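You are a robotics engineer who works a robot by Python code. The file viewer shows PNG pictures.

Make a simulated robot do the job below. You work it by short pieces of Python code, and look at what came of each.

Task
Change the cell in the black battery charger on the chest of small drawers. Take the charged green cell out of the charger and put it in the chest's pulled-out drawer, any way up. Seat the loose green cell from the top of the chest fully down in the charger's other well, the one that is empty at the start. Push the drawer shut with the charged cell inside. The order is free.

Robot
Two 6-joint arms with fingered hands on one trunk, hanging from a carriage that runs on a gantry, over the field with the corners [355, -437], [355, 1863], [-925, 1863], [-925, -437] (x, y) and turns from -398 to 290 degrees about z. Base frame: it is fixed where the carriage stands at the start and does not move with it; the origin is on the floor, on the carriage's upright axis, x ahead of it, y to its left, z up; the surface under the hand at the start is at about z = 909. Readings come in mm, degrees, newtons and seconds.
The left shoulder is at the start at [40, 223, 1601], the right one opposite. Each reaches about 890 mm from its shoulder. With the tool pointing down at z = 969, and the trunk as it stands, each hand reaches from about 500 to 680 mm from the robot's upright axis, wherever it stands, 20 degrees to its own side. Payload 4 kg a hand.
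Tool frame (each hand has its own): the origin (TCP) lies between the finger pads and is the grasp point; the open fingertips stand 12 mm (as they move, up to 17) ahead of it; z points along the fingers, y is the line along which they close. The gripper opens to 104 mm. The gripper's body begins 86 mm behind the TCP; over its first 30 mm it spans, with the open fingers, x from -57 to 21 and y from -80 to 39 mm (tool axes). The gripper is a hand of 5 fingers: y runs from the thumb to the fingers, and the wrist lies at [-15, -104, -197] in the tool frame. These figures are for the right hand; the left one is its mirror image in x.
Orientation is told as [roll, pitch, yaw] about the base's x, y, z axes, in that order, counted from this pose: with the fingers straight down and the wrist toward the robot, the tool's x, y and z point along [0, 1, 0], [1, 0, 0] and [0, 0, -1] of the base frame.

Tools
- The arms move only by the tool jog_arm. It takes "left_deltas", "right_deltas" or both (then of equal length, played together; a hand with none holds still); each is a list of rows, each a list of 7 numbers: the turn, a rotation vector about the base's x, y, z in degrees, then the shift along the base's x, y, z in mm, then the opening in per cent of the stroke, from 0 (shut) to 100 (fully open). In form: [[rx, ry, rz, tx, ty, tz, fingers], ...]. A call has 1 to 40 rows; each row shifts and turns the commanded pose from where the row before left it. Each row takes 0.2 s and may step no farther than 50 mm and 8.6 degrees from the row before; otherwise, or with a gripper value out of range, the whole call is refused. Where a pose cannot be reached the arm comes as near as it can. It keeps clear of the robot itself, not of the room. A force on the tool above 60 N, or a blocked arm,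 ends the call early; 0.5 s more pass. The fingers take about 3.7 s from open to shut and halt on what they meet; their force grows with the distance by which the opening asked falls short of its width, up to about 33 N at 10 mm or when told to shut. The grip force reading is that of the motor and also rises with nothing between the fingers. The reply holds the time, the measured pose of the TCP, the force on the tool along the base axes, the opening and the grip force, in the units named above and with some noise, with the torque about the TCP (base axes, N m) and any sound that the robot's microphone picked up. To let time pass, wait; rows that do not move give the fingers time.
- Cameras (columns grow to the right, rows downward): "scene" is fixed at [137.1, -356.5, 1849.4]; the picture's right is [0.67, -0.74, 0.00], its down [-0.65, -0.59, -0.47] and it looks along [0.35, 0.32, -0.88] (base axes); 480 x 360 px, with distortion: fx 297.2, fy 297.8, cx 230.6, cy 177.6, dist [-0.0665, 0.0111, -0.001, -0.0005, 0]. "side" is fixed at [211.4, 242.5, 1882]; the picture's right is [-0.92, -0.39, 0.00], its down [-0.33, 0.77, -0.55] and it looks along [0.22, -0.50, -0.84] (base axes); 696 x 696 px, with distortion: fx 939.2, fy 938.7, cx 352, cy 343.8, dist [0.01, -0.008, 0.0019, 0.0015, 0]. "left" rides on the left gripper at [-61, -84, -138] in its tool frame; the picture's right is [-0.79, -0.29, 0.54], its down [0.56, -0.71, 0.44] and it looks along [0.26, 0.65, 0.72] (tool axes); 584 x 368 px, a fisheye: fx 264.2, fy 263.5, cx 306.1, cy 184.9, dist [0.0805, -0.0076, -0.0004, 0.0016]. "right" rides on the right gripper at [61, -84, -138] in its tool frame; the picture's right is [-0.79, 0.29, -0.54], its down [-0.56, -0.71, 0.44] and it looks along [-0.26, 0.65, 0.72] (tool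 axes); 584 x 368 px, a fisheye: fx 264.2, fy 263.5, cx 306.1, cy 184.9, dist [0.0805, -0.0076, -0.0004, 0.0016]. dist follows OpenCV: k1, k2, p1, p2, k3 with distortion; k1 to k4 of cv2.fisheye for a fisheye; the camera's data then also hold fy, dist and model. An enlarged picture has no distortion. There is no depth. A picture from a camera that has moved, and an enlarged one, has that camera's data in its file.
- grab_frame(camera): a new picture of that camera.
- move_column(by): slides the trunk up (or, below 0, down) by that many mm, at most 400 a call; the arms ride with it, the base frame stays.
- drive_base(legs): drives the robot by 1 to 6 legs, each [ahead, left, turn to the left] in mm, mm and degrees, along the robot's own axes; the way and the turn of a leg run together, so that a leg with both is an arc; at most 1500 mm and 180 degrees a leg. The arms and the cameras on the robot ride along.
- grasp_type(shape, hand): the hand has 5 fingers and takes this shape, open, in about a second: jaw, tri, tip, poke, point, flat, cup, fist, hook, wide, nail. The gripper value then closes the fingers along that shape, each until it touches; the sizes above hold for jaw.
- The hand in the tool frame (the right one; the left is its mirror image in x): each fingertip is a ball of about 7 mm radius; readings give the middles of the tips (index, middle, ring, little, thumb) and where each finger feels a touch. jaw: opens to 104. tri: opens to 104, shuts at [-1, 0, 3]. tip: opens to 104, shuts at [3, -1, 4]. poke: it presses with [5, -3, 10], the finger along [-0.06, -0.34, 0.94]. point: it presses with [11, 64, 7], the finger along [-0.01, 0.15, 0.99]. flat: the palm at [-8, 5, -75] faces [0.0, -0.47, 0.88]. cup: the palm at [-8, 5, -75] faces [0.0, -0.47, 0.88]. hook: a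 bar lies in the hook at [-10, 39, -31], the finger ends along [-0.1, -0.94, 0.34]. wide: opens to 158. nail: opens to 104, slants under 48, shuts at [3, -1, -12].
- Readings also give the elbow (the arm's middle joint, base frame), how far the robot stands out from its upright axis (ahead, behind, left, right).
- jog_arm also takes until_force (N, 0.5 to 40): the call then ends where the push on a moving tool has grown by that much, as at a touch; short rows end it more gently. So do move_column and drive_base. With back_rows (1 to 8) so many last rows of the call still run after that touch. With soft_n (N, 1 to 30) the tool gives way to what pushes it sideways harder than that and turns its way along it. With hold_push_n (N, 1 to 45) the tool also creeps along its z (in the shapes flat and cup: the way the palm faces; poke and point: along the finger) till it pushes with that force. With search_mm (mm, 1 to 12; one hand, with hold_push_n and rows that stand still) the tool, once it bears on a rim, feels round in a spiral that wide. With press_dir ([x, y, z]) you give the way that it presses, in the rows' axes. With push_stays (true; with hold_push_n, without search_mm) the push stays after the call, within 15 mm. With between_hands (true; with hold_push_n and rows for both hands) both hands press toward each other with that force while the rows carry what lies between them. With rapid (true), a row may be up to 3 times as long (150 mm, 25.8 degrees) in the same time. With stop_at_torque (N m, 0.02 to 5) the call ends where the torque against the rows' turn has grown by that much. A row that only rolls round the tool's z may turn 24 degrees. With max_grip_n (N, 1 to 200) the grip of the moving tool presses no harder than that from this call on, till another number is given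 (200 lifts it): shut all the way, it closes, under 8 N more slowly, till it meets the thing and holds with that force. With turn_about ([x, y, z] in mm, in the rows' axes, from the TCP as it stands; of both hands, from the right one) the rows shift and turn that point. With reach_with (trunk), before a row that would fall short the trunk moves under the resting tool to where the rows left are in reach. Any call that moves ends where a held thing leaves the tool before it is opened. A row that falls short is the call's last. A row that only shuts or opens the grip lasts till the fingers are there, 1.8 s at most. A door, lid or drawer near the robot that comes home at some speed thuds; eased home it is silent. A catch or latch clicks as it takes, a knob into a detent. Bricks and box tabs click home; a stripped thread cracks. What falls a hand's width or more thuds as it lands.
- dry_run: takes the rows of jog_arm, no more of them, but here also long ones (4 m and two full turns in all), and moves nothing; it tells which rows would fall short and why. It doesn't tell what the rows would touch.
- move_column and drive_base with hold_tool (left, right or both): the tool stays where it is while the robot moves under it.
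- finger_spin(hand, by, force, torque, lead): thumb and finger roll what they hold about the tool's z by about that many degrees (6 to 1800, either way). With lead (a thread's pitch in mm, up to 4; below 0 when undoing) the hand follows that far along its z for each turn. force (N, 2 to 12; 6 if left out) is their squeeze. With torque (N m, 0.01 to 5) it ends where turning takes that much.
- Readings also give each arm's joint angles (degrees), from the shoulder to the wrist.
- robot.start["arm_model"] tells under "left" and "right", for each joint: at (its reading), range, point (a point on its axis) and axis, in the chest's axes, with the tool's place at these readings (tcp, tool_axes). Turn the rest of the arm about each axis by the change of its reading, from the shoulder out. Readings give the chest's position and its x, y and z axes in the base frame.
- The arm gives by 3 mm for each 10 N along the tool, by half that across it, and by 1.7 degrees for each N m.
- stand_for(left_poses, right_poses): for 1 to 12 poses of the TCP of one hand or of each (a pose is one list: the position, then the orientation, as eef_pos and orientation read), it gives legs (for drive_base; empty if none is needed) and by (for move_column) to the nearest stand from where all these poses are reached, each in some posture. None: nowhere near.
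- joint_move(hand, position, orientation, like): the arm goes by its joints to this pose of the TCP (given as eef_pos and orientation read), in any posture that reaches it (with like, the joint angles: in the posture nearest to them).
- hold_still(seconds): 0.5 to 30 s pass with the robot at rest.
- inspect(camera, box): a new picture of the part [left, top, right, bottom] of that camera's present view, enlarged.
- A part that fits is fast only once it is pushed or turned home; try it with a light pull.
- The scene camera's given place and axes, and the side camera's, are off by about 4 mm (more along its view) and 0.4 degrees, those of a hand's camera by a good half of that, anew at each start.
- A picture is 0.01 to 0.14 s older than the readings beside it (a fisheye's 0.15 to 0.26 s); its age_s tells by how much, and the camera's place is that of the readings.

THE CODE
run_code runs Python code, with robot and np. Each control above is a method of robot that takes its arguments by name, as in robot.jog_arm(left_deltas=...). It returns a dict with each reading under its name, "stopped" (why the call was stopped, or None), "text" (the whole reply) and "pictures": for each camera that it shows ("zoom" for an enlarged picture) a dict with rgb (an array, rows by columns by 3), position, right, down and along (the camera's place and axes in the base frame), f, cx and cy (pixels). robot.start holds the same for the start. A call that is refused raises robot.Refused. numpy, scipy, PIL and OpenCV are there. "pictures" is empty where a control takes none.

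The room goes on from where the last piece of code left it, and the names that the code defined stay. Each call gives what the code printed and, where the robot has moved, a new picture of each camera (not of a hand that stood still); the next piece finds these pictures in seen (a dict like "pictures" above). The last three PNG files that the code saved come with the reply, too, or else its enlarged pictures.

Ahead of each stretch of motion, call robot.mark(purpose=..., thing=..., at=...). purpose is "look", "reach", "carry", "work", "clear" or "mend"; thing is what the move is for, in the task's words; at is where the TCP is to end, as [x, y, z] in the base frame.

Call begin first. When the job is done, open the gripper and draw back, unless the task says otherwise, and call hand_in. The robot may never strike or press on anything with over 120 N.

Request:
begin()

```text
The code runs in /workdir/runs/start0.
time_s: 0.0
left_eef_pos: [592.0, 424.6, 1180.9]
left_orientation: [0.0, 0.0, 0.1]
left_wrist_force: [-1.2, 0.2, -0.6]
left_ft_torque: [-0.01, 0.01, 0.04]
left_grip_width: 103.3
left_finger_force: 0.0
left_shape: jaw
left_fingertips: [[-11.9, 58.1, 2.8], [10.2, 58.6, 3.4], [30.3, 59.1, 0.3], [55.2, 55.0, -17.1], [-0.6, -59.4, 2.4]]
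left_joint angles: [21.8, 22.4, 0.0, 84.5, 23.1, -69.7, -2.2]
left_elbow: [186.4, 354.0, 1314.0]
right_eef_pos: [393.7, -483.9, 1180.8]
right_orientation: [0.1, 0.0, 0.1]
right_wrist_force: [0.0, 0.0, -0.8]
right_ft_torque: [0.01, 0.0, -0.03]
right_grip_width: 103.8
right_finger_force: 0.0
right_shape: jaw
right_fingertips: [[10.7, 58.1, 3.1], [-9.8, 58.6, 3.3], [-30.7, 59.1, 0.3], [-54.5, 54.8, -17.7], [-0.4, -59.1, 2.5]]
right_joint angles: [-43.7, 80.0, 0.0, 113.4, 20.9, -26.5, 61.0]
right_elbow: [22.4, -561.9, 1537.7]
trunk travel left (down, up): [-774.0, 26.0]
robot x, y, heading: [0.8, -2.3, 0.1]
stands out: [668.0, 94.0, 487.0, 632.0]
chest position: [0.6, -0.3, 1601.0]
chest axes: [[1.0, 0.0, 0.0], [0.0, 1.0, 0.0], [0.0, 0.0, 1.0]]
at 0 s; pictures: scene, right, left, side
```

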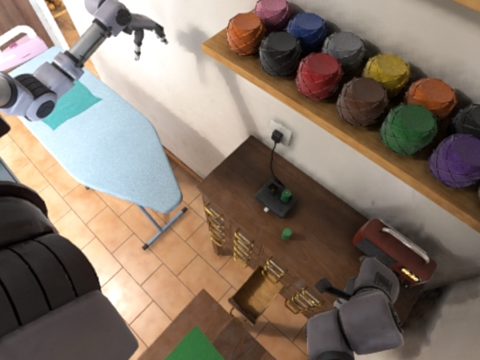

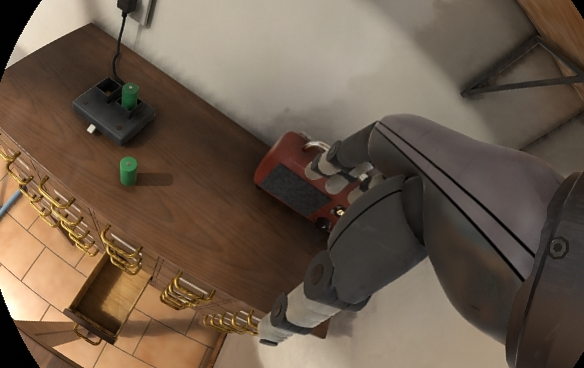

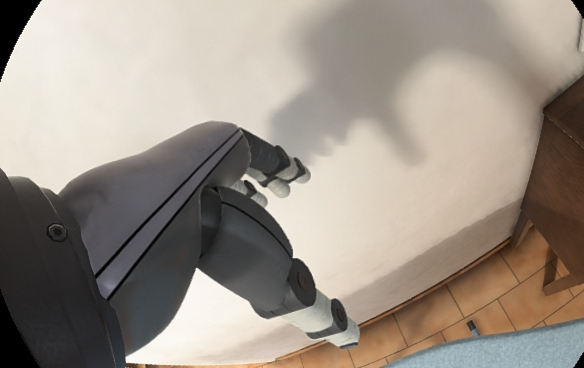

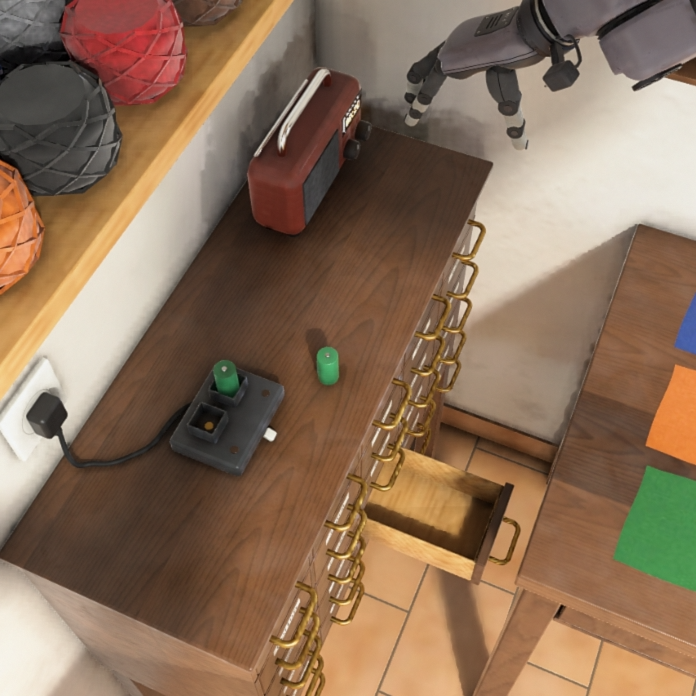

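```python
import pprint
print({k:v for k,v in robot.start.items() if k not in('pictures',)}.keys())
for k,p in robot.start['pictures'].items():
    print(k,{a:(b if a!='rgb' else b.shape) for a,b in p.items()})
pprint.pprint(robot.start['arm_model'])
z1=robot.inspect(camera='side',box=[150,330,360,490])
z2=robot.inspect(camera='scene',box=[240,170,320,250])
z3=robot.inspect(camera='right',box=[60,60,180,200])
for z in(z1,z2,z3):
    print(z['text']); print({a:(b if a!='rgb' else b.shape) for a,b in z['pictures']['zoom'].items()})
```

```text
dict_keys(['stopped', 'text', 'time_s', 'left_eef_pos', 'left_orientation', 'left_wrist_force', 'left_ft_torque', 'left_grip_width', 'left_finger_force', 'left_shape', 'left_fingertips', 'left_joint angles', 'left_elbow', 'right_eef_pos', 'right_orientation', 'right_wrist_force', 'right_ft_torque', 'right_grip_width', 'right_finger_force', 'right_shape', 'right_fingertips', 'right_joint angles', 'right_elbow', 'trunk travel left (down, up)', 'robot x, y, heading', 'stands out', 'chest position', 'chest axes', 'arm_model'])
scene {'position': array([ 137.1, -356.5, 1849.4]), 'right': array([ 0.671 , -0.7415,  0.    ]), 'down': array([-0.6531, -0.591 , -0.4734]), 'along': array([ 0.351 ,  0.3176, -0.8808]), 'f': 297.2, 'cx': 230.6, 'cy': 177.6, 'fy': 297.8, 'dist': array([-0.0665,  0.0111, -0.001 , -0.0005,  0.    ]), 'model': 'radial', 'age_s': 0.128, 'rgb': (360, 480, 3)}
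right {'position': array([ 309.6, -422.7, 1318.5]), 'right': array([ 0.2899, -0.7887,  0.5422]), 'down': array([-0.7052, -0.559 , -0.436 ]), 'along': array([ 0.647 , -0.256 , -0.7182]), 'f': 264.2, 'cx': 306.1, 'cy': 184.9, 'fy': 263.5, 'dist': array([ 0.0805, -0.0076, -0.0004,  0.0016]), 'model': 'fisheye', 'age_s': 0.235, 'rgb': (368, 584, 3)}
left {'position': array([ 508.3,  364. , 1317.8]), 'right': array([-0.2869, -0.7901, -0.5417]), 'down': array([-0.7062,  0.5565, -0.4378]), 'along': array([ 0.6473,  0.257 , -0.7176]), 'f': 264.2, 'cx': 306.1, 'cy': 184.9, 'fy': 263.5, 'dist': array([ 0.0805, -0.0076, -0.0004,  0.0016]), 'model': 'fisheye', 'age_s': 0.194, 'rgb': (368, 584, 3)}
side {'position': array([ 211.4,  242.5, 1882. ]), 'right': array([-0.9197, -0.3927,  0.    ]), 'down': array([-0.3284,  0.7693, -0.548 ]), 'along': array([ 0.2152, -0.504 , -0.8365]), 'f': 939.2, 'cx': 352.0, 'cy': 343.8, 'fy': 938.7, 'dist': array([ 0.01  , -0.008 ,  0.0019,  0.0015,  0.    ]), 'model': 'radial', 'age_s': 0.125, 'rgb': (696, 696, 3)}
{'left': {'at': [21.83, 22.43, 0.0, 84.49, 23.05, -69.74, -2.19],
          'axis': [[0.0, -1.0, 0.0],
                   [0.9283, 0.0, 0.3719],
                   [0.0, 0.0, 0.0],
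                   [0.1419, -0.9243, -0.3542],
                   [-0.957, -0.0366, -0.2878],
                   [0.0315, -0.9993, 0.0225],
                   [-0.602, -0.001, 0.7985]],
          'point': [[40.0, 152.4, 0.0],
                    [40.0, 223.0, 0.0],
                    [75.5, 262.4, -88.6],
                    [186.4, 354.3, -284.0],
                    [288.6, 369.4, -282.5],
                    [487.7, 439.6, -223.4],
                    [520.8, 439.7, -267.4]],
          'range': [[-66.0, 170.0],
                    [-23.0, 147.0],
                    [0.0, 0.0],
                    [2.0, 144.0],
                    [-164.0, 164.0],
                    [-115.0, 115.0],
                    [-172.0, 172.0]],
          'slides': [False, False, False, False, False, False, False],
          'tcp': [592.2, 424.9, -420.7],
          'tool_axes': [[-0.001, 1.0, 0.0005],
                        [1.0, 0.001, 0.0002],
                        [0.0002, 0.0005, -1.0]]},
 'right': {'at': [-43.71, 80.01, 0.0, 113.36, 20.88, -26.5, 61.04],
           'axis': [[0.0, -1.0, 0.0],
                    [-0.7229, 0.0, 0.691],
                    [0.0, 0.0, 0.0],
                    [0.6805, -0.1734, 0.7119],
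                    [0.7111, 0.3905, -0.5846],
                    [0.6988, -0.4843, 0.5265],
                    [0.6018, 0.0001, -0.7986]],
           'point': [[40.0, -152.3, 0.0],
                     [40.0, -223.0, 0.0],
                     [27.6, -324.7, -12.9],
                     [20.6, -561.9, -64.0],
                     [96.3, -550.7, -133.6],
                     [289.4, -499.0, -223.5],
                     [322.5, -499.0, -267.4]],
           'range': [[-66.0, 170.0],
                     [-23.0, 147.0],
                     [0.0, 0.0],
                     [2.0, 144.0],
                     [-164.0, 164.0],
                     [-115.0, 115.0],
                     [-172.0, 172.0]],
           'slides': [False, False, False, False, False, False, False],
           'tcp': [393.8, -483.9, -420.7],
           'tool_axes': [[0.0, 1.0, 0.0001],
                         [1.0, 0.0, 0.0],
                         [0.0, 0.0001, -1.0]]}}
3.31 times; it has an f, cx and cy of its own
{'position': array([ 211.4,  242.5, 1882. ]), 'right': array([-0.9197, -0.3927,  0.    ]), 'down': array([-0.3284,  0.7693, -0.548 ]), 'along': array([ 0.2152, -0.504 , -0.8365]), 'f': 3110.8, 'cx': 669.4, 'cy': 128.9, 'age_s': 0.125, 'rgb': (696, 696, 3)}
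4.44 times; it has an f, cx and cy of its own
{'position': array([ 137.1, -356.5, 1849.4]), 'right': array([ 0.671 , -0.7415,  0.    ]), 'down': array([-0.6531, -0.591 , -0.4734]), 'along': array([ 0.351 ,  0.3176, -0.8808]), 'f': 1319.6, 'cx': 18.4, 'cy': 33.6, 'age_s': 0.128, 'rgb': (358, 480, 3)}
2.73 times; it has an f, cx and cy of its own
{'position': array([ 309.6, -422.7, 1318.5]), 'right': array([ 0.2899, -0.7887,  0.5422]), 'down': array([-0.7052, -0.559 , -0.436 ]), 'along': array([ 0.647 , -0.256 , -0.7182]), 'f': 720.8, 'cx': 949.5, 'cy': 506.5, 'age_s': 0.235, 'rgb': (584, 584, 3)}
at 0 s; pictures: 002_zoom.png, 003_zoom.png, 004_zoom.png
```

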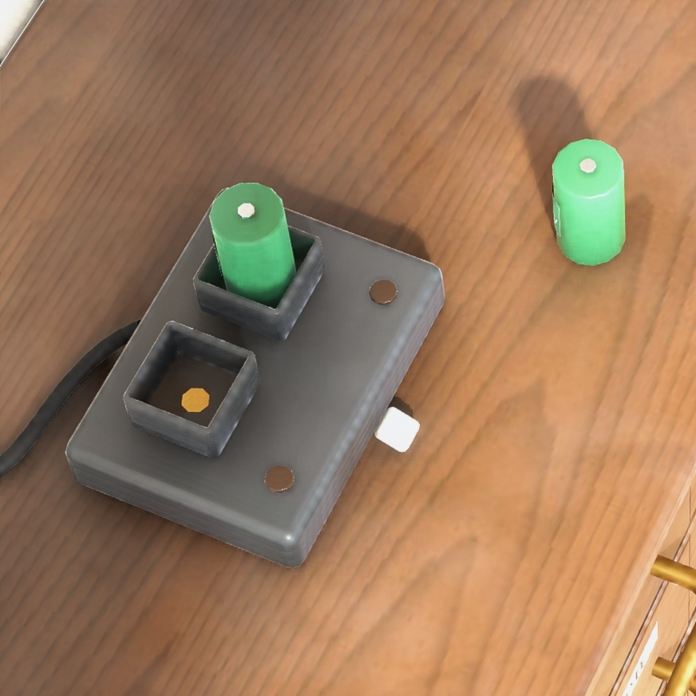

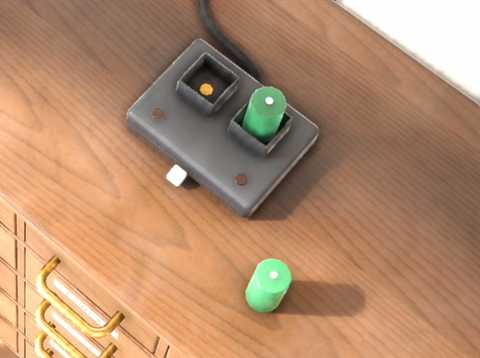

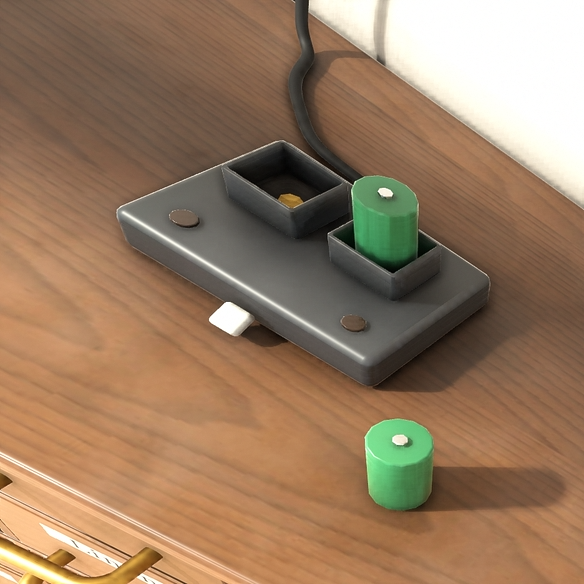

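```python
import cv2
from PIL import Image
def ray(p,u,v):
    f=p['f'];fy=p.get('fy',f)
    K=np.array([[f,0,p['cx']],[0,fy,p['cy']],[0,0,1.]])
    pt=np.array([[[u,v]]],float)
    m=p.get('model')
    if m=='fisheye': n=cv2.fisheye.undistortPoints(pt,K,np.array(p['dist'],float))[0,0]
    elif m=='radial': n=cv2.undistortPoints(pt,K,np.array(p['dist'],float))[0,0]
    else: n=np.array([(u-p['cx'])/f,(v-p['cy'])/fy])
    d=n[0]*np.array(p['right'])+n[1]*np.array(p['down'])+np.array(p['along'])
    return np.array(p['position'],float),d/np.linalg.norm(d)
def tri(*obs):
    A=np.zeros((3,3));b=np.zeros(3);R=[ray(*o) for o in obs]
    for o,d in R:
        M=np.eye(3)-np.outer(d,d);A+=M;b+=M@o
    X=np.linalg.solve(A,b)
    return X.round(1),[round(float(np.linalg.norm(np.cross(X-o,d))),1) for o,d in R]
def onz(p,u,v,z):
    o,d=ray(p,u,v);return (o+d*(z-o[2])/d[2]).round(1)
def proj(p,X):
    X=np.array(X,float)-p['position']
    c=np.array([X@p['right'],X@p['down'],X@p['along']])
    f=p['f'];fy=p.get('fy',f)
    K=np.array([[f,0,p['cx']],[0,fy,p['cy']],[0,0,1.]])
    m=p.get('model')
    if m=='fisheye': return cv2.fisheye.projectPoints(c.reshape(1,1,3),np.zeros(3),np.zeros(3),K,np.array(p['dist'],float))[0].ravel().round(1)
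    if m=='radial': return cv2.projectPoints(c.reshape(1,1,3),np.zeros(3),np.zeros(3),K,np.array(p['dist'],float))[0].ravel().round(1)
    return np.array([f*c[0]/c[2]+p['cx'],fy*c[1]/c[2]+p['cy']]).round(1)
A,B,C=[z['pictures']['zoom'] for z in(z1,z2,z3)]
for n,a,b,c in [('chg nub',(246,210),(269,100.5),(385.5,192)),('loose nub',(587.5,165.5),(273.5,274.5),(400,440)),
 ('contact',(195,400),(206,89.5),(290,201)),('led1',(279,478),(158,114),(183,216)),('led2',(383,291),(241.5,179),(353,322)),('white',(398,429),(176.5,175),(231,316))]:
    print(n,tri((A,*a),(B,*b),(C,*c)),tri((A,*a),(B,*b)),tri((A,*a),(C,*c)))
z4=robot.inspect(camera='side',box=[340,420,540,620])
z5=robot.inspect(camera='scene',box=[215,250,305,335])
z6=robot.inspect(camera='right',box=[50,230,180,360])
```

```text
chg nub (array([ 562.5, -213.3,  985.2]), [2.0, 2.9, 2.2]) (array([ 564.8, -215.1,  978.3]), [0.9, 0.9]) (array([ 562.1, -211.5,  986.1]), [1.3, 1.3])
loose nub (array([ 471.8, -292.4,  954.3]), [1.7, 2.7, 2.3]) (array([ 473.1, -294.6,  948.2]), [0.8, 0.8]) (array([ 471.6, -290.6,  955.5]), [1.3, 1.3])
contact (array([ 562.3, -163.2,  934.5]), [1.7, 3.1, 2.1]) (array([ 565. , -164.9,  927.2]), [0.7, 0.7]) (array([ 562. , -161.4,  935.5]), [0.7, 0.7])
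led1 (array([ 522.1, -148.3,  934.2]), [1.9, 3.7, 2.6]) (array([ 524.9, -150.1,  925.3]), [0.5, 0.5]) (array([ 521.9, -146.1,  935.4]), [0.8, 0.8])
led2 (array([ 522.5, -228.4,  933.5]), [1.8, 3.3, 2.4]) (array([ 524.8, -230.6,  925.8]), [0.8, 0.8]) (array([ 522.1, -226.4,  934.7]), [1.1, 1.1])
white (array([ 498.5, -187.9,  918.2]), [2.0, 3.1, 2.4]) (array([ 500.4, -189.7,  910.7]), [0.9, 0.9]) (array([ 498.3, -186.1,  919.3]), [1.3, 1.3])
at 0 s; pictures: 005_zoom.png, 006_zoom.png, 007_zoom.png
```

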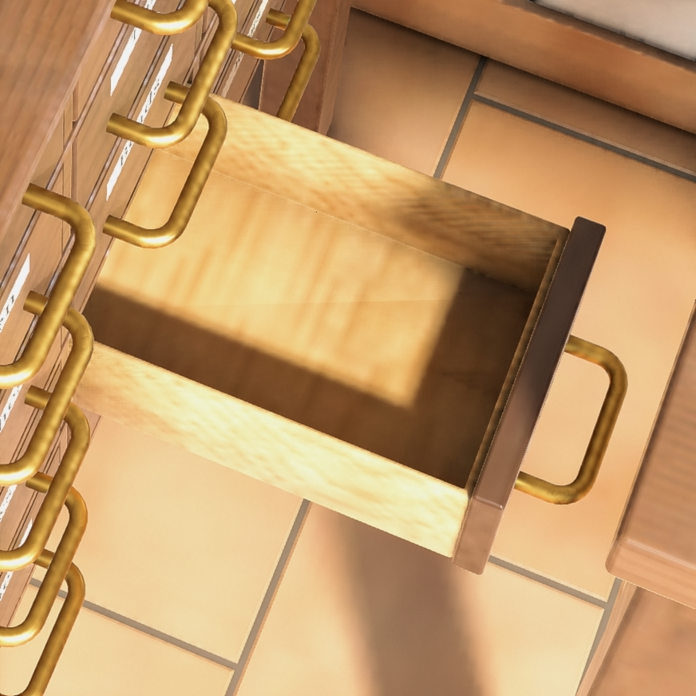

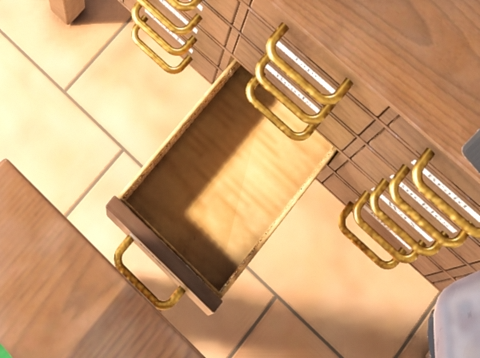

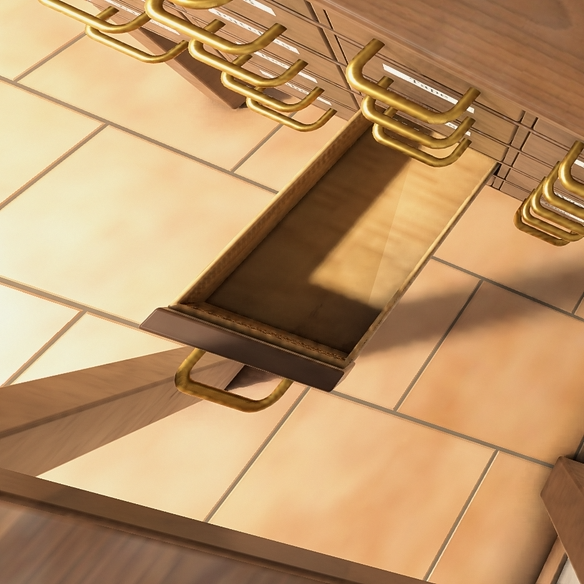

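```python
D,E,F=[z['pictures']['zoom'] for z in(z4,z5,z6)]
for n,a,b,c in [('front +y outer',(502,508),(106,207),(139,326)),('front +y inner',(474,499),(114,197),(157,308)),
 ('front -y outer',(605,225),(213,311),(331,391)),('front -y inner',(577,217),(222,298),(344,371)),
 ('handle +y corner',(575,495),(117,263),(180,385)),('handle -y corner',(617,365),(163,304),(255,407)),
 ('side +y at chest',(92,343),(234,62),(360,113)),('side -y at chest',(207,95),(336,152),(497,165))]:
    print(n,tri((D,*a),(E,*b),(F,*c)),tri((D,*a),(E,*b)),tri((D,*a),(F,*c)))
P=robot.start['pictures'];S=P['side'];SC=P['scene'];R0=P['right']
print('chest top',[onz(S,*q,909) for q in[(492,163),(253,669),(0,555),(368,124)]])
print('chest top sc',[onz(SC,*q,909) for q in[(198,185),(251,136)]])
print('table corner',tri((S,518,579),(SC,204,290)), tri((D,612,540),(E,6,159)))
print('shelf',tri((S,0,385),(SC,202,45)))
z7=robot.inspect(camera='side',box=[170,345,290,465])
z8=robot.inspect(camera='side',box=[270,310,386,426])
z9=robot.inspect(camera='scene',box=[160,120,460,360])
```

```text
front +y outer (array([ 221.5, -261.6,  595.2]), [1.6, 3.3, 2.6]) (array([ 222.5, -264.2,  585.4]), [0.1, 0.1]) (array([ 221.5, -259.7,  597.7]), [1.0, 1.0])
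front +y inner (array([ 233.3, -261.3,  593.7]), [1.5, 3.2, 2.5]) (array([ 234.4, -263.8,  584.3]), [0.0, 0.0]) (array([ 233.2, -259.4,  596. ]), [1.0, 1.0])
front -y outer (array([ 221.7, -398.3,  593.7]), [0.9, 1.3, 1.4]) (array([ 222.5, -399.5,  589.9]), [0.1, 0.1]) (array([ 221.4, -397.4,  594.6]), [1.0, 1.0])
front -y inner (array([ 234.8, -397.2,  593.8]), [0.8, 2.1, 1.5]) (array([ 235.6, -398.7,  589.6]), [1.0, 1.0]) (array([ 234. , -396.3,  594.2]), [0.5, 0.5])
handle +y corner (array([ 193.7, -301.1,  540.9]), [3.1, 2.7, 3.8]) (array([ 195.7, -303.3,  530.8]), [0.5, 0.5]) (array([ 193.3, -299.5,  542.5]), [3.1, 3.1])
handle -y corner (array([ 196.1, -358. ,  554.5]), [2.3, 3.3, 3.3]) (array([ 197.7, -361.2,  543.7]), [0.0, 0.0]) (array([ 195.8, -355.9,  557. ]), [2.2, 2.2])
side +y at chest (array([ 406.1, -265.8,  587.6]), [2.2, 6.8, 5.0]) (array([ 409.8, -267.6,  580.4]), [4.0, 4.0]) (array([ 403.1, -264.2,  586.7]), [1.8, 1.8])
side -y at chest (array([ 410.3, -397. ,  579.4]), [6.1, 5.0, 2.7]) (array([ 410.1, -399. ,  574.8]), [5.3, 5.3]) (array([ 408.1, -395.2,  580.2]), [4.0, 4.0])
chest top [array([ 399.8, -703.6,  909. ]), array([399.8,  55.8, 909. ]), array([704.3,  55.6, 909. ]), array([ 591.4, -706.9,  909. ])]
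chest top sc [array([412.2,  48.4, 909. ]), array([701. ,  46.7, 909. ])]
table corner (array([ 178.7, -194.2,  766.5]), [0.4, 0.4]) (array([ 181.3, -191.4,  781.9]), [0.9, 0.9])
shelf (array([ 509.1,   67.1, 1417.5]), [2.6, 2.6])
at 0 s; pictures: 008_zoom.png, 009_zoom.png, 010_zoom.png
```

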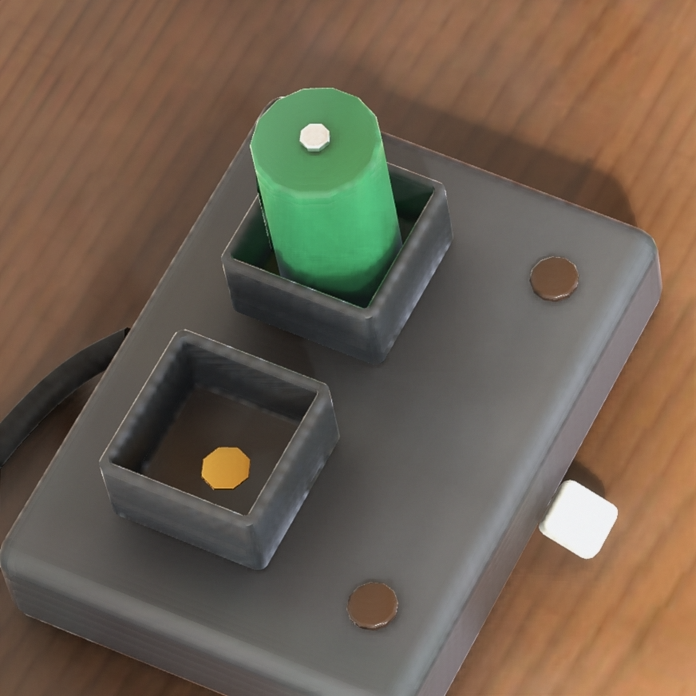

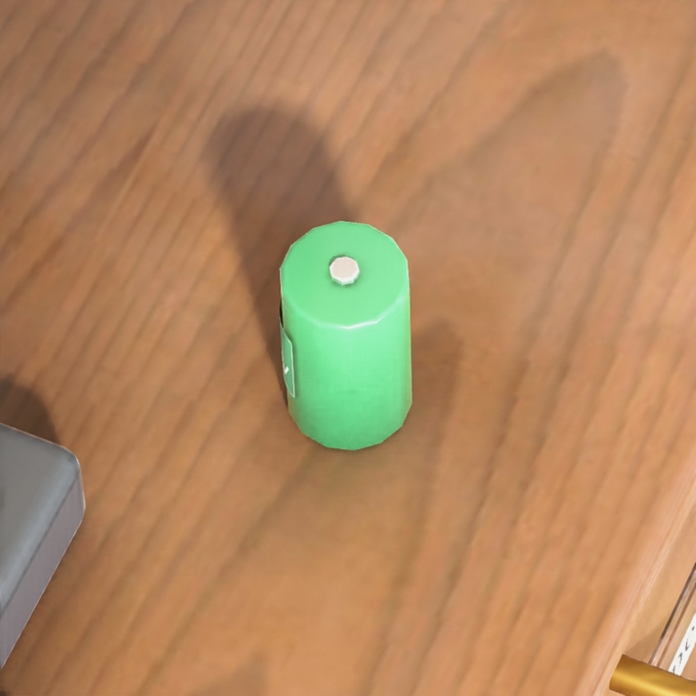

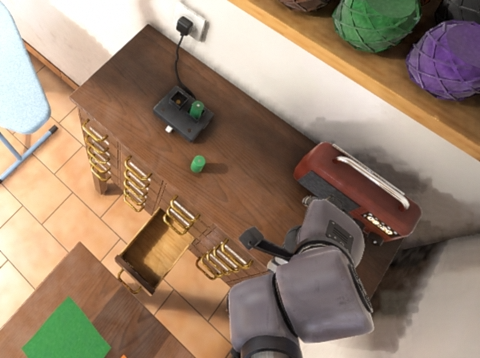

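```python
for k in('scene','left','right'):
    Image.fromarray(P[k]['rgb']).resize((P[k]['rgb'].shape[1]*2,P[k]['rgb'].shape[0]*2),Image.BICUBIC).save(f'big_{k}.png')
```

```text
at 0 s; pictures: big_scene.png, big_left.png, big_right.png
```

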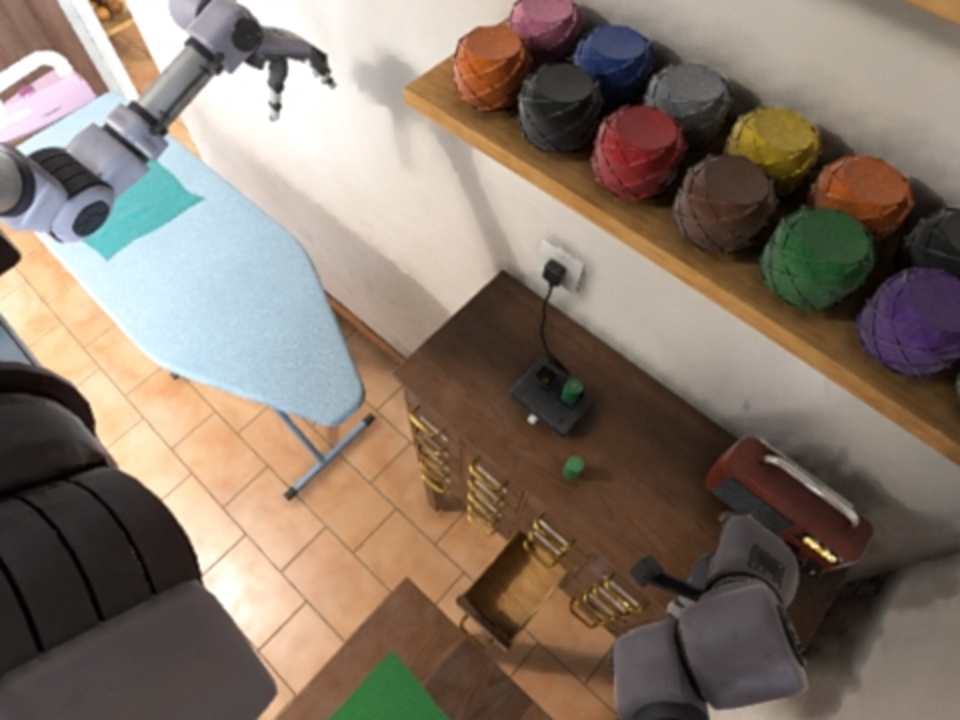

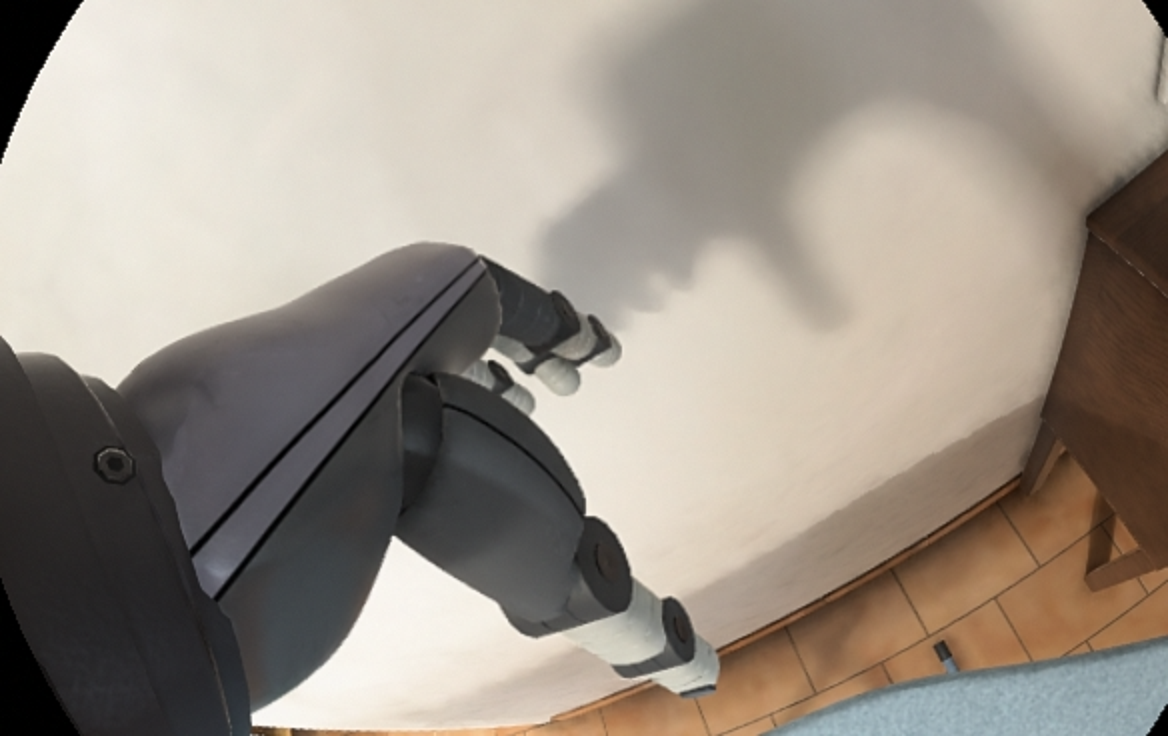

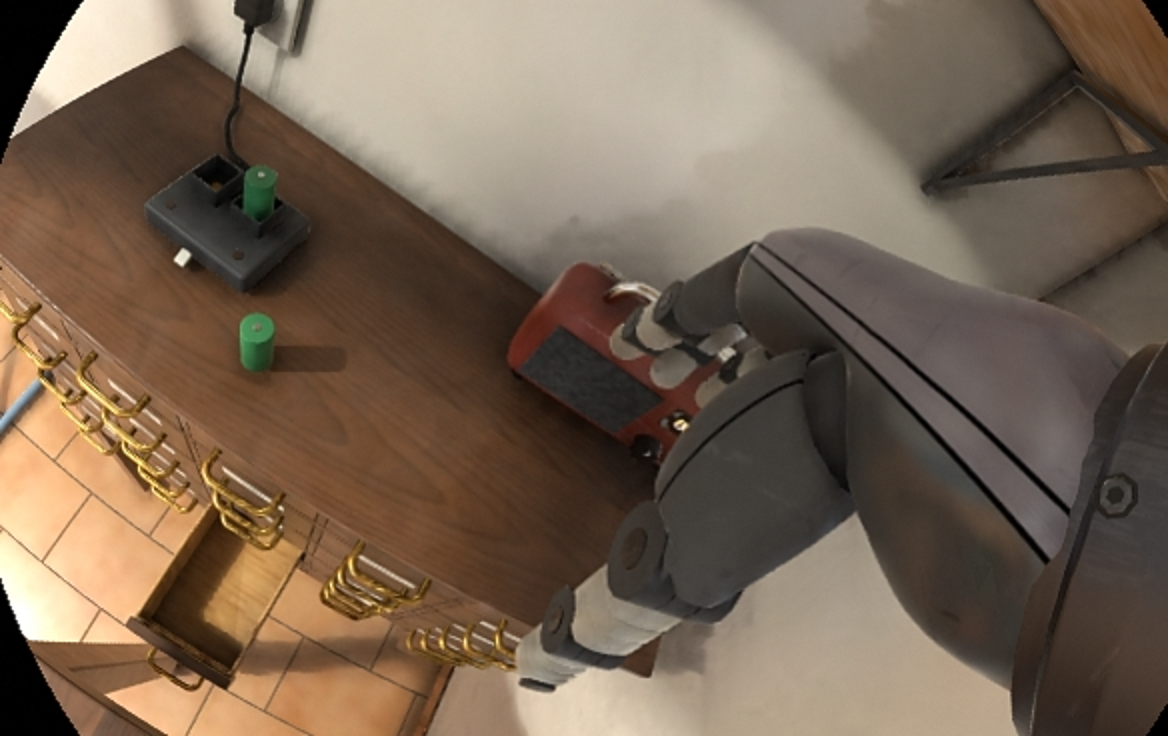

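```python
from scipy.spatial.transform import Rotation as Rot
from PIL import ImageDraw
AM=robot.start['arm_model']
def draw(p,pts,name,s=1):
    im=Image.fromarray(p['rgb']).resize((p['rgb'].shape[1]*s,p['rgb'].shape[0]*s),Image.BICUBIC);d=ImageDraw.Draw(im)
    for i,X in enumerate(pts):
        u,v=(proj(p,X)+.5)*s-.5;d.ellipse([u-3,v-3,u+3,v+3],outline='red');d.text((u+4,v),str(i),fill='yellow')
    im.save(name)
ch=np.array(robot.start['chest position'])
zr=robot.inspect(camera='side',box=[396,0,696,180])['pictures']['zoom']
zs=robot.inspect(camera='scene',box=[280,220,440,360])['pictures']['zoom']
zl=robot.inspect(camera='scene',box=[0,0,180,135])['pictures']['zoom']
ptsR=[ch+np.array(q) for q in AM['right']['point']]+[ch+AM['right']['tcp'],R0['position']]
ptsL=[ch+np.array(q) for q in AM['left']['point']]+[ch+AM['left']['tcp'],P['left']['position']]
draw(zr,ptsR,'a.png');draw(zs,ptsR,'b.png',2);draw(zl,ptsL,'c.png',2)
print(zr['f'],zs['f'],zl['f'])
for z in(1000,1100,1200,1300): print(z,onz(SC,137,345,z),onz(SC,100,291,z),onz(SC,50,215,z))
for z in (800,850,900): print('board',z,[onz(SC,*q,z) for q in[(165,213),(181,195),(150,122),(85,186),(60,47),(20,120)]])
```

```text
2183.8 706.4 735.0
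1000 [ -42.5 -197.9 1000. ] [ -26.5  -21.4 1000. ] [7.000e-01 2.775e+02 1.000e+03]
1100 [ -21.4 -216.6 1100. ] [  -7.2  -60.8 1100. ] [  16.7  202.9 1100. ]
1200 [-2.000e-01 -2.352e+02  1.200e+03] [  12.  -100.3 1200. ] [  32.8  128.2 1200. ]
1300 [  20.9 -253.9 1300. ] [  31.3 -139.7 1300. ] [  48.8   53.6 1300. ]
board 800 [array([276.2, 104. , 800. ]), array([368.7, 113.6, 800. ]), array([522.1, 479.7, 800. ]), array([135.2, 428.8, 800. ]), array([ 528.8, 1256.4,  800. ]), array([123.1, 950. , 800. ])]
board 850 [array([269.6,  82.1, 850. ]), array([357.7,  91.2, 850. ]), array([503.8, 439.8, 850. ]), array([135.3, 391.4, 850. ]), array([ 510.1, 1179.6,  850. ]), array([123.8, 887.7, 850. ])]
board 900 [array([263. ,  60.1, 900. ]), array([346.7,  68.8, 900. ]), array([485.4, 400. , 900. ]), array([135.3, 354. , 900. ]), array([ 491.4, 1102.7,  900. ]), array([124.5, 825.5, 900. ])]
at 0 s; pictures: a.png, b.png, c.png
```

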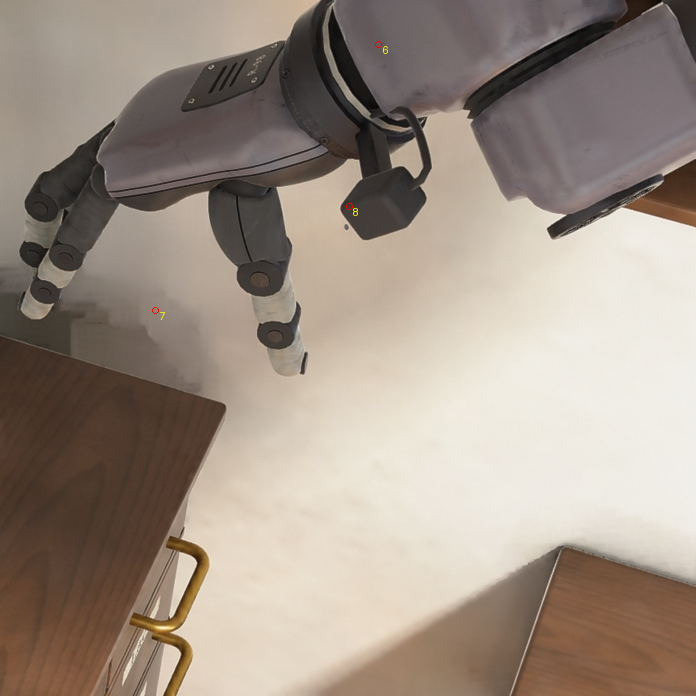

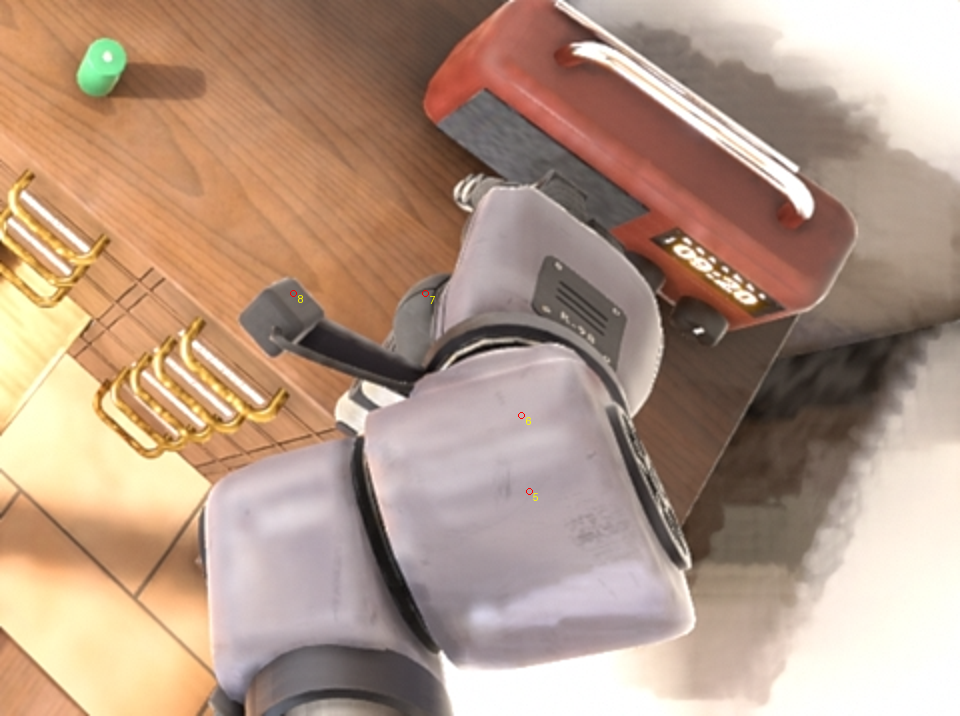

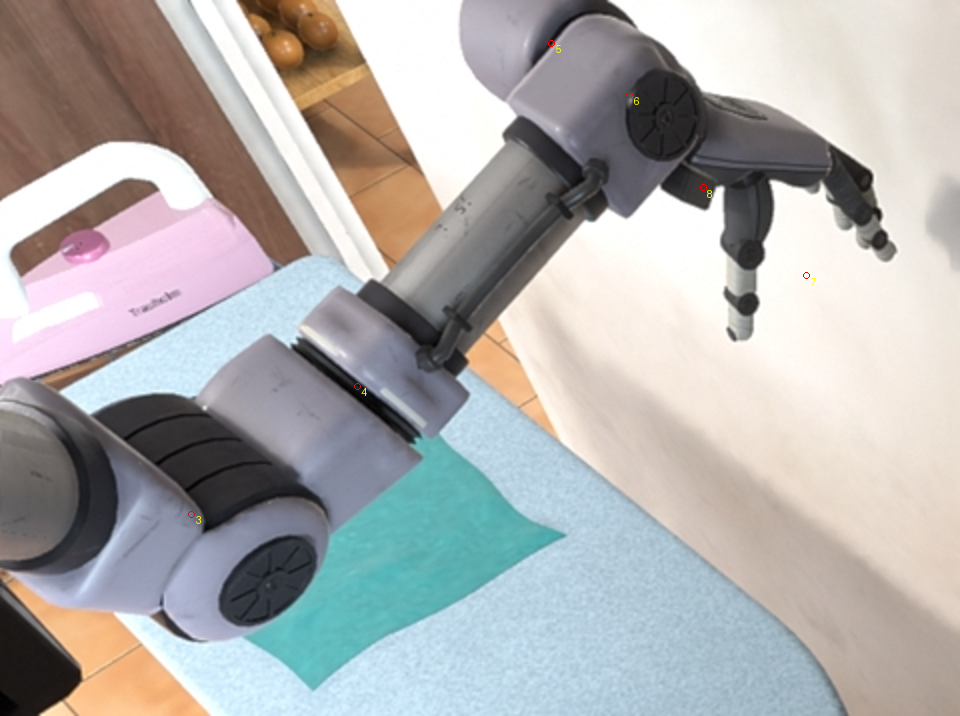

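```python
G=robot.inspect(camera='side',box=[450,510,636,696])['pictures']['zoom']
H=robot.inspect(camera='right',box=[10,270,120,368])['pictures']['zoom']
I=robot.inspect(camera='side',box=[320,360,470,510])['pictures']['zoom']
print('table far',onz(S,637,225,772),onz(S,518,579,772))
print('wall y at floor',onz(S,445,422,0),onz(S,550,465,0))
```

```text
table far [ 179.9 -799.8  772. ] [ 178.5 -192.   772. ]
wall y at floor [ 418.1 -779.1    0. ] [ 168.7 -769.1    0. ]
at 0 s; pictures: 014_zoom.png, 015_zoom.png, 016_zoom.png
```

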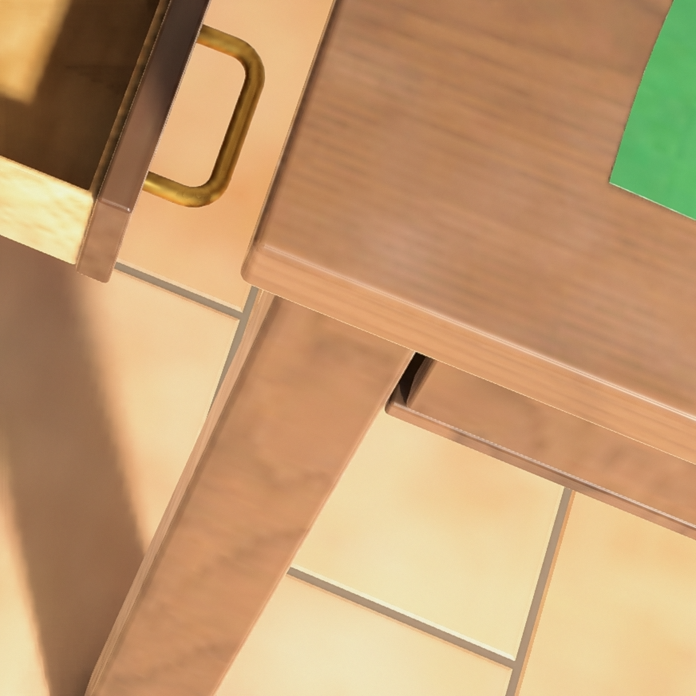

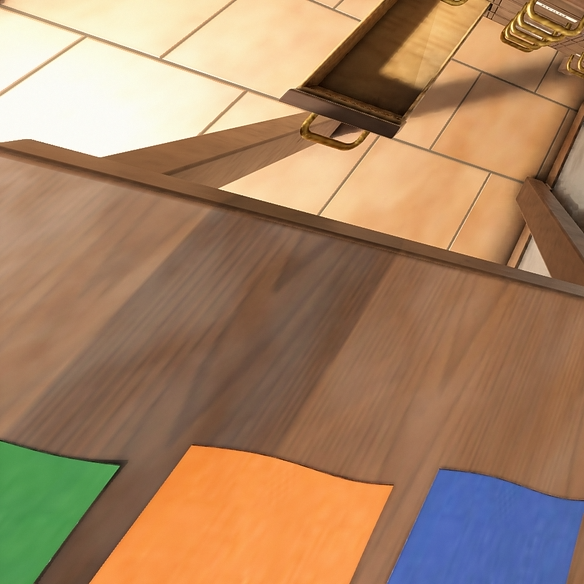

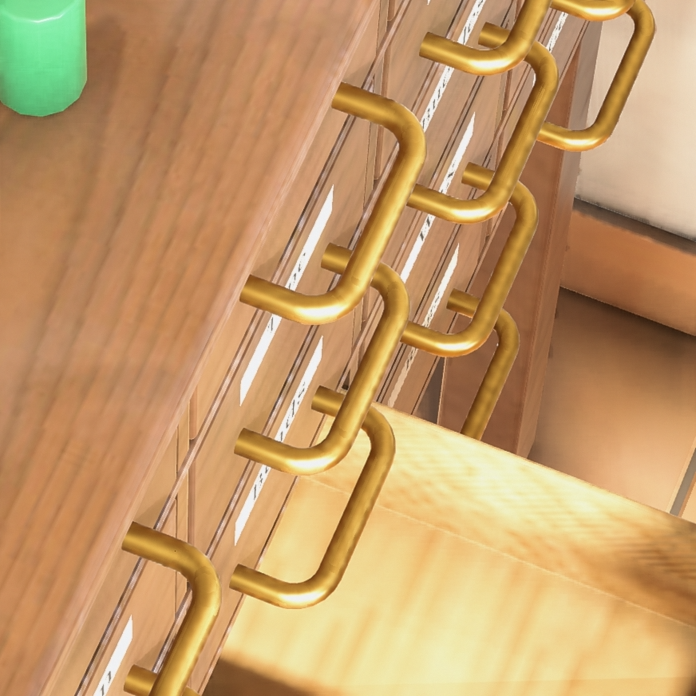

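```python
def onp(p,u,v,ax,val):
    o,d=ray(p,u,v);return (o+d*(val-o[ax])/d[ax]).round(1)
print('h3 root +y',tri((I,234,577),(F,392,110)),'root -y',tri((I,316,400),(F,467,141)))
print('h2 root +y',tri((I,239,441),(F,388,81)),'root -y',tri((I,326,255),(F,470,121)))
print('h1 root +y',tri((I,245,288),(F,378,43)),'root -y',tri((I,338,96),(F,476,91)))
for z,q in[(645,(366,515)),(735,(378,375)),(825,(392,222))]: print('bar outer',onz(I,*q,z))
print('open handle roots',tri((D,517,481),(F,200,350)),tri((D,568,345),(F,288,381)))
print('open handle bar',[onz(D,608,432,z) for z in(540,550,560)],[onz(F,218,402,z) for z in(540,550,560)])
print('front bottom',onp(D,481,573,1,-260),onp(D,455,564,1,-260))
print('side +y top/bottom',onp(D,466,491,1,-264),onp(D,450,556,1,-264))
print('floor edge -y',onp(D,400,243,1,-390),onp(D,530,296,1,-390),'top',onp(D,400,167,1,-391))
print('floor edge +y',onp(F,280,220,1,-268),onp(F,270,207,1,-265))
print('table',onp(G,255,242,1,-192),onp(G,243,278,1,-192),'leg',onp(G,275,297,1,-210),onp(G,414,353,1,-210),onp(G,215,696,1,-210),onp(G,97,696,1,-210),onp(G,387,410,1,-210))
print('leg foot',onz(F,222,392,0),onz(F,246,368,0))
W=z7['pictures']['zoom'];L=z8['pictures']['zoom']
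for n,a,b,c in [('w(+x,+y)',(100,461),(197,52),(280,140)),('w(+x,-y)',(183,329),(239,76),(351,183)),('w(-x,-y)',(330,385),(214,104),(293,211)),('w(-x,+y)',(253,524),(176,79),(221,166))]:
    print(n,tri((W,*a),(B,*b),(C,*c)),tri((W,*a),(C,*c)))
print('cell dia',np.linalg.norm(onz(L,280,275,953)-onz(L,410,275,953)), 'bottom',onp(L,350,449,1,-290.6+12))
print(onz(L,344,270,955.5), onz(L,350,394,905))
```

```text
h3 root +y (array([ 409.4, -293.8,  640. ]), [2.2, 2.2]) root -y (array([ 411.4, -361.9,  637.5]), [0.1, 0.1])
h2 root +y (array([ 411.3, -294.3,  732.9]), [0.6, 0.6]) root -y (array([ 411.3, -362.2,  732.2]), [0.3, 0.3])
h1 root +y (array([ 411.7, -293.5,  828.1]), [0.2, 0.2]) root -y (array([ 412.3, -361.9,  825.8]), [1.0, 1.0])
bar outer [ 381.  -327.3  645. ]
bar outer [ 382.1 -329.4  735. ]
bar outer [ 382.5 -330.3  825. ]
open handle roots (array([ 216.8, -293.7,  547.9]), [4.2, 4.2]) (array([ 216. , -362. ,  545.7]), [4.3, 4.3])
open handle bar [array([ 191.9, -332. ,  540. ]), array([ 192.1, -327.7,  550. ]), array([ 192.2, -323.5,  560. ])] [array([ 187.4, -330.2,  540. ]), array([ 189. , -331.4,  550. ]), array([ 190.6, -332.6,  560. ])]
front bottom [ 222.2 -260.   517.4] [ 233.7 -260.   515.6]
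side +y top/bottom [ 238.5 -264.   588.7] [ 236.9 -264.   511.6]
floor edge -y [ 305.5 -390.   518.7] [ 243.3 -390.   515.6] top [ 312.7 -391.   589.4]
floor edge +y [ 305.9 -268.   534.1] [ 311.5 -265.   585.7]
table [ 180.5 -192.   785.7] [ 179.5 -192.   752.3] leg [ 165.9 -210.   700.2] [ 116.7 -210.   699.9] [ 116.1 -210.   206. ] [ 163.4 -210.   123.8] [ 114.8 -210.   638.5]
leg foot [ 112.6 -261.6    0. ] [ 141.6 -265.4    0. ]
w(+x,+y) (array([ 576.6, -145.3,  953.5]), [0.9, 2.3, 1.5]) (array([ 577.7, -145.3,  953.8]), [0.3, 0.3])
w(+x,-y) (array([ 579.3, -179.8,  952.5]), [2.5, 2.0, 2.0]) (array([ 578.8, -178.6,  953. ]), [2.0, 2.0])
w(-x,-y) (array([ 546.8, -179.7,  952.7]), [2.4, 2.9, 1.6]) (array([ 545.7, -178.3,  953.2]), [1.3, 1.3])
w(-x,+y) (array([ 545.4, -146.3,  952.7]), [1.5, 1.6, 1.3]) (array([ 545.2, -145.3,  953.1]), [1.1, 1.1])
cell dia 25.408069584287556 bottom [ 464.9 -278.6  908.3]
[ 470.2 -290.   955.5] [ 471.  -292.2  905. ]
at 0 s; pictures: none, as the robot has not moved
```

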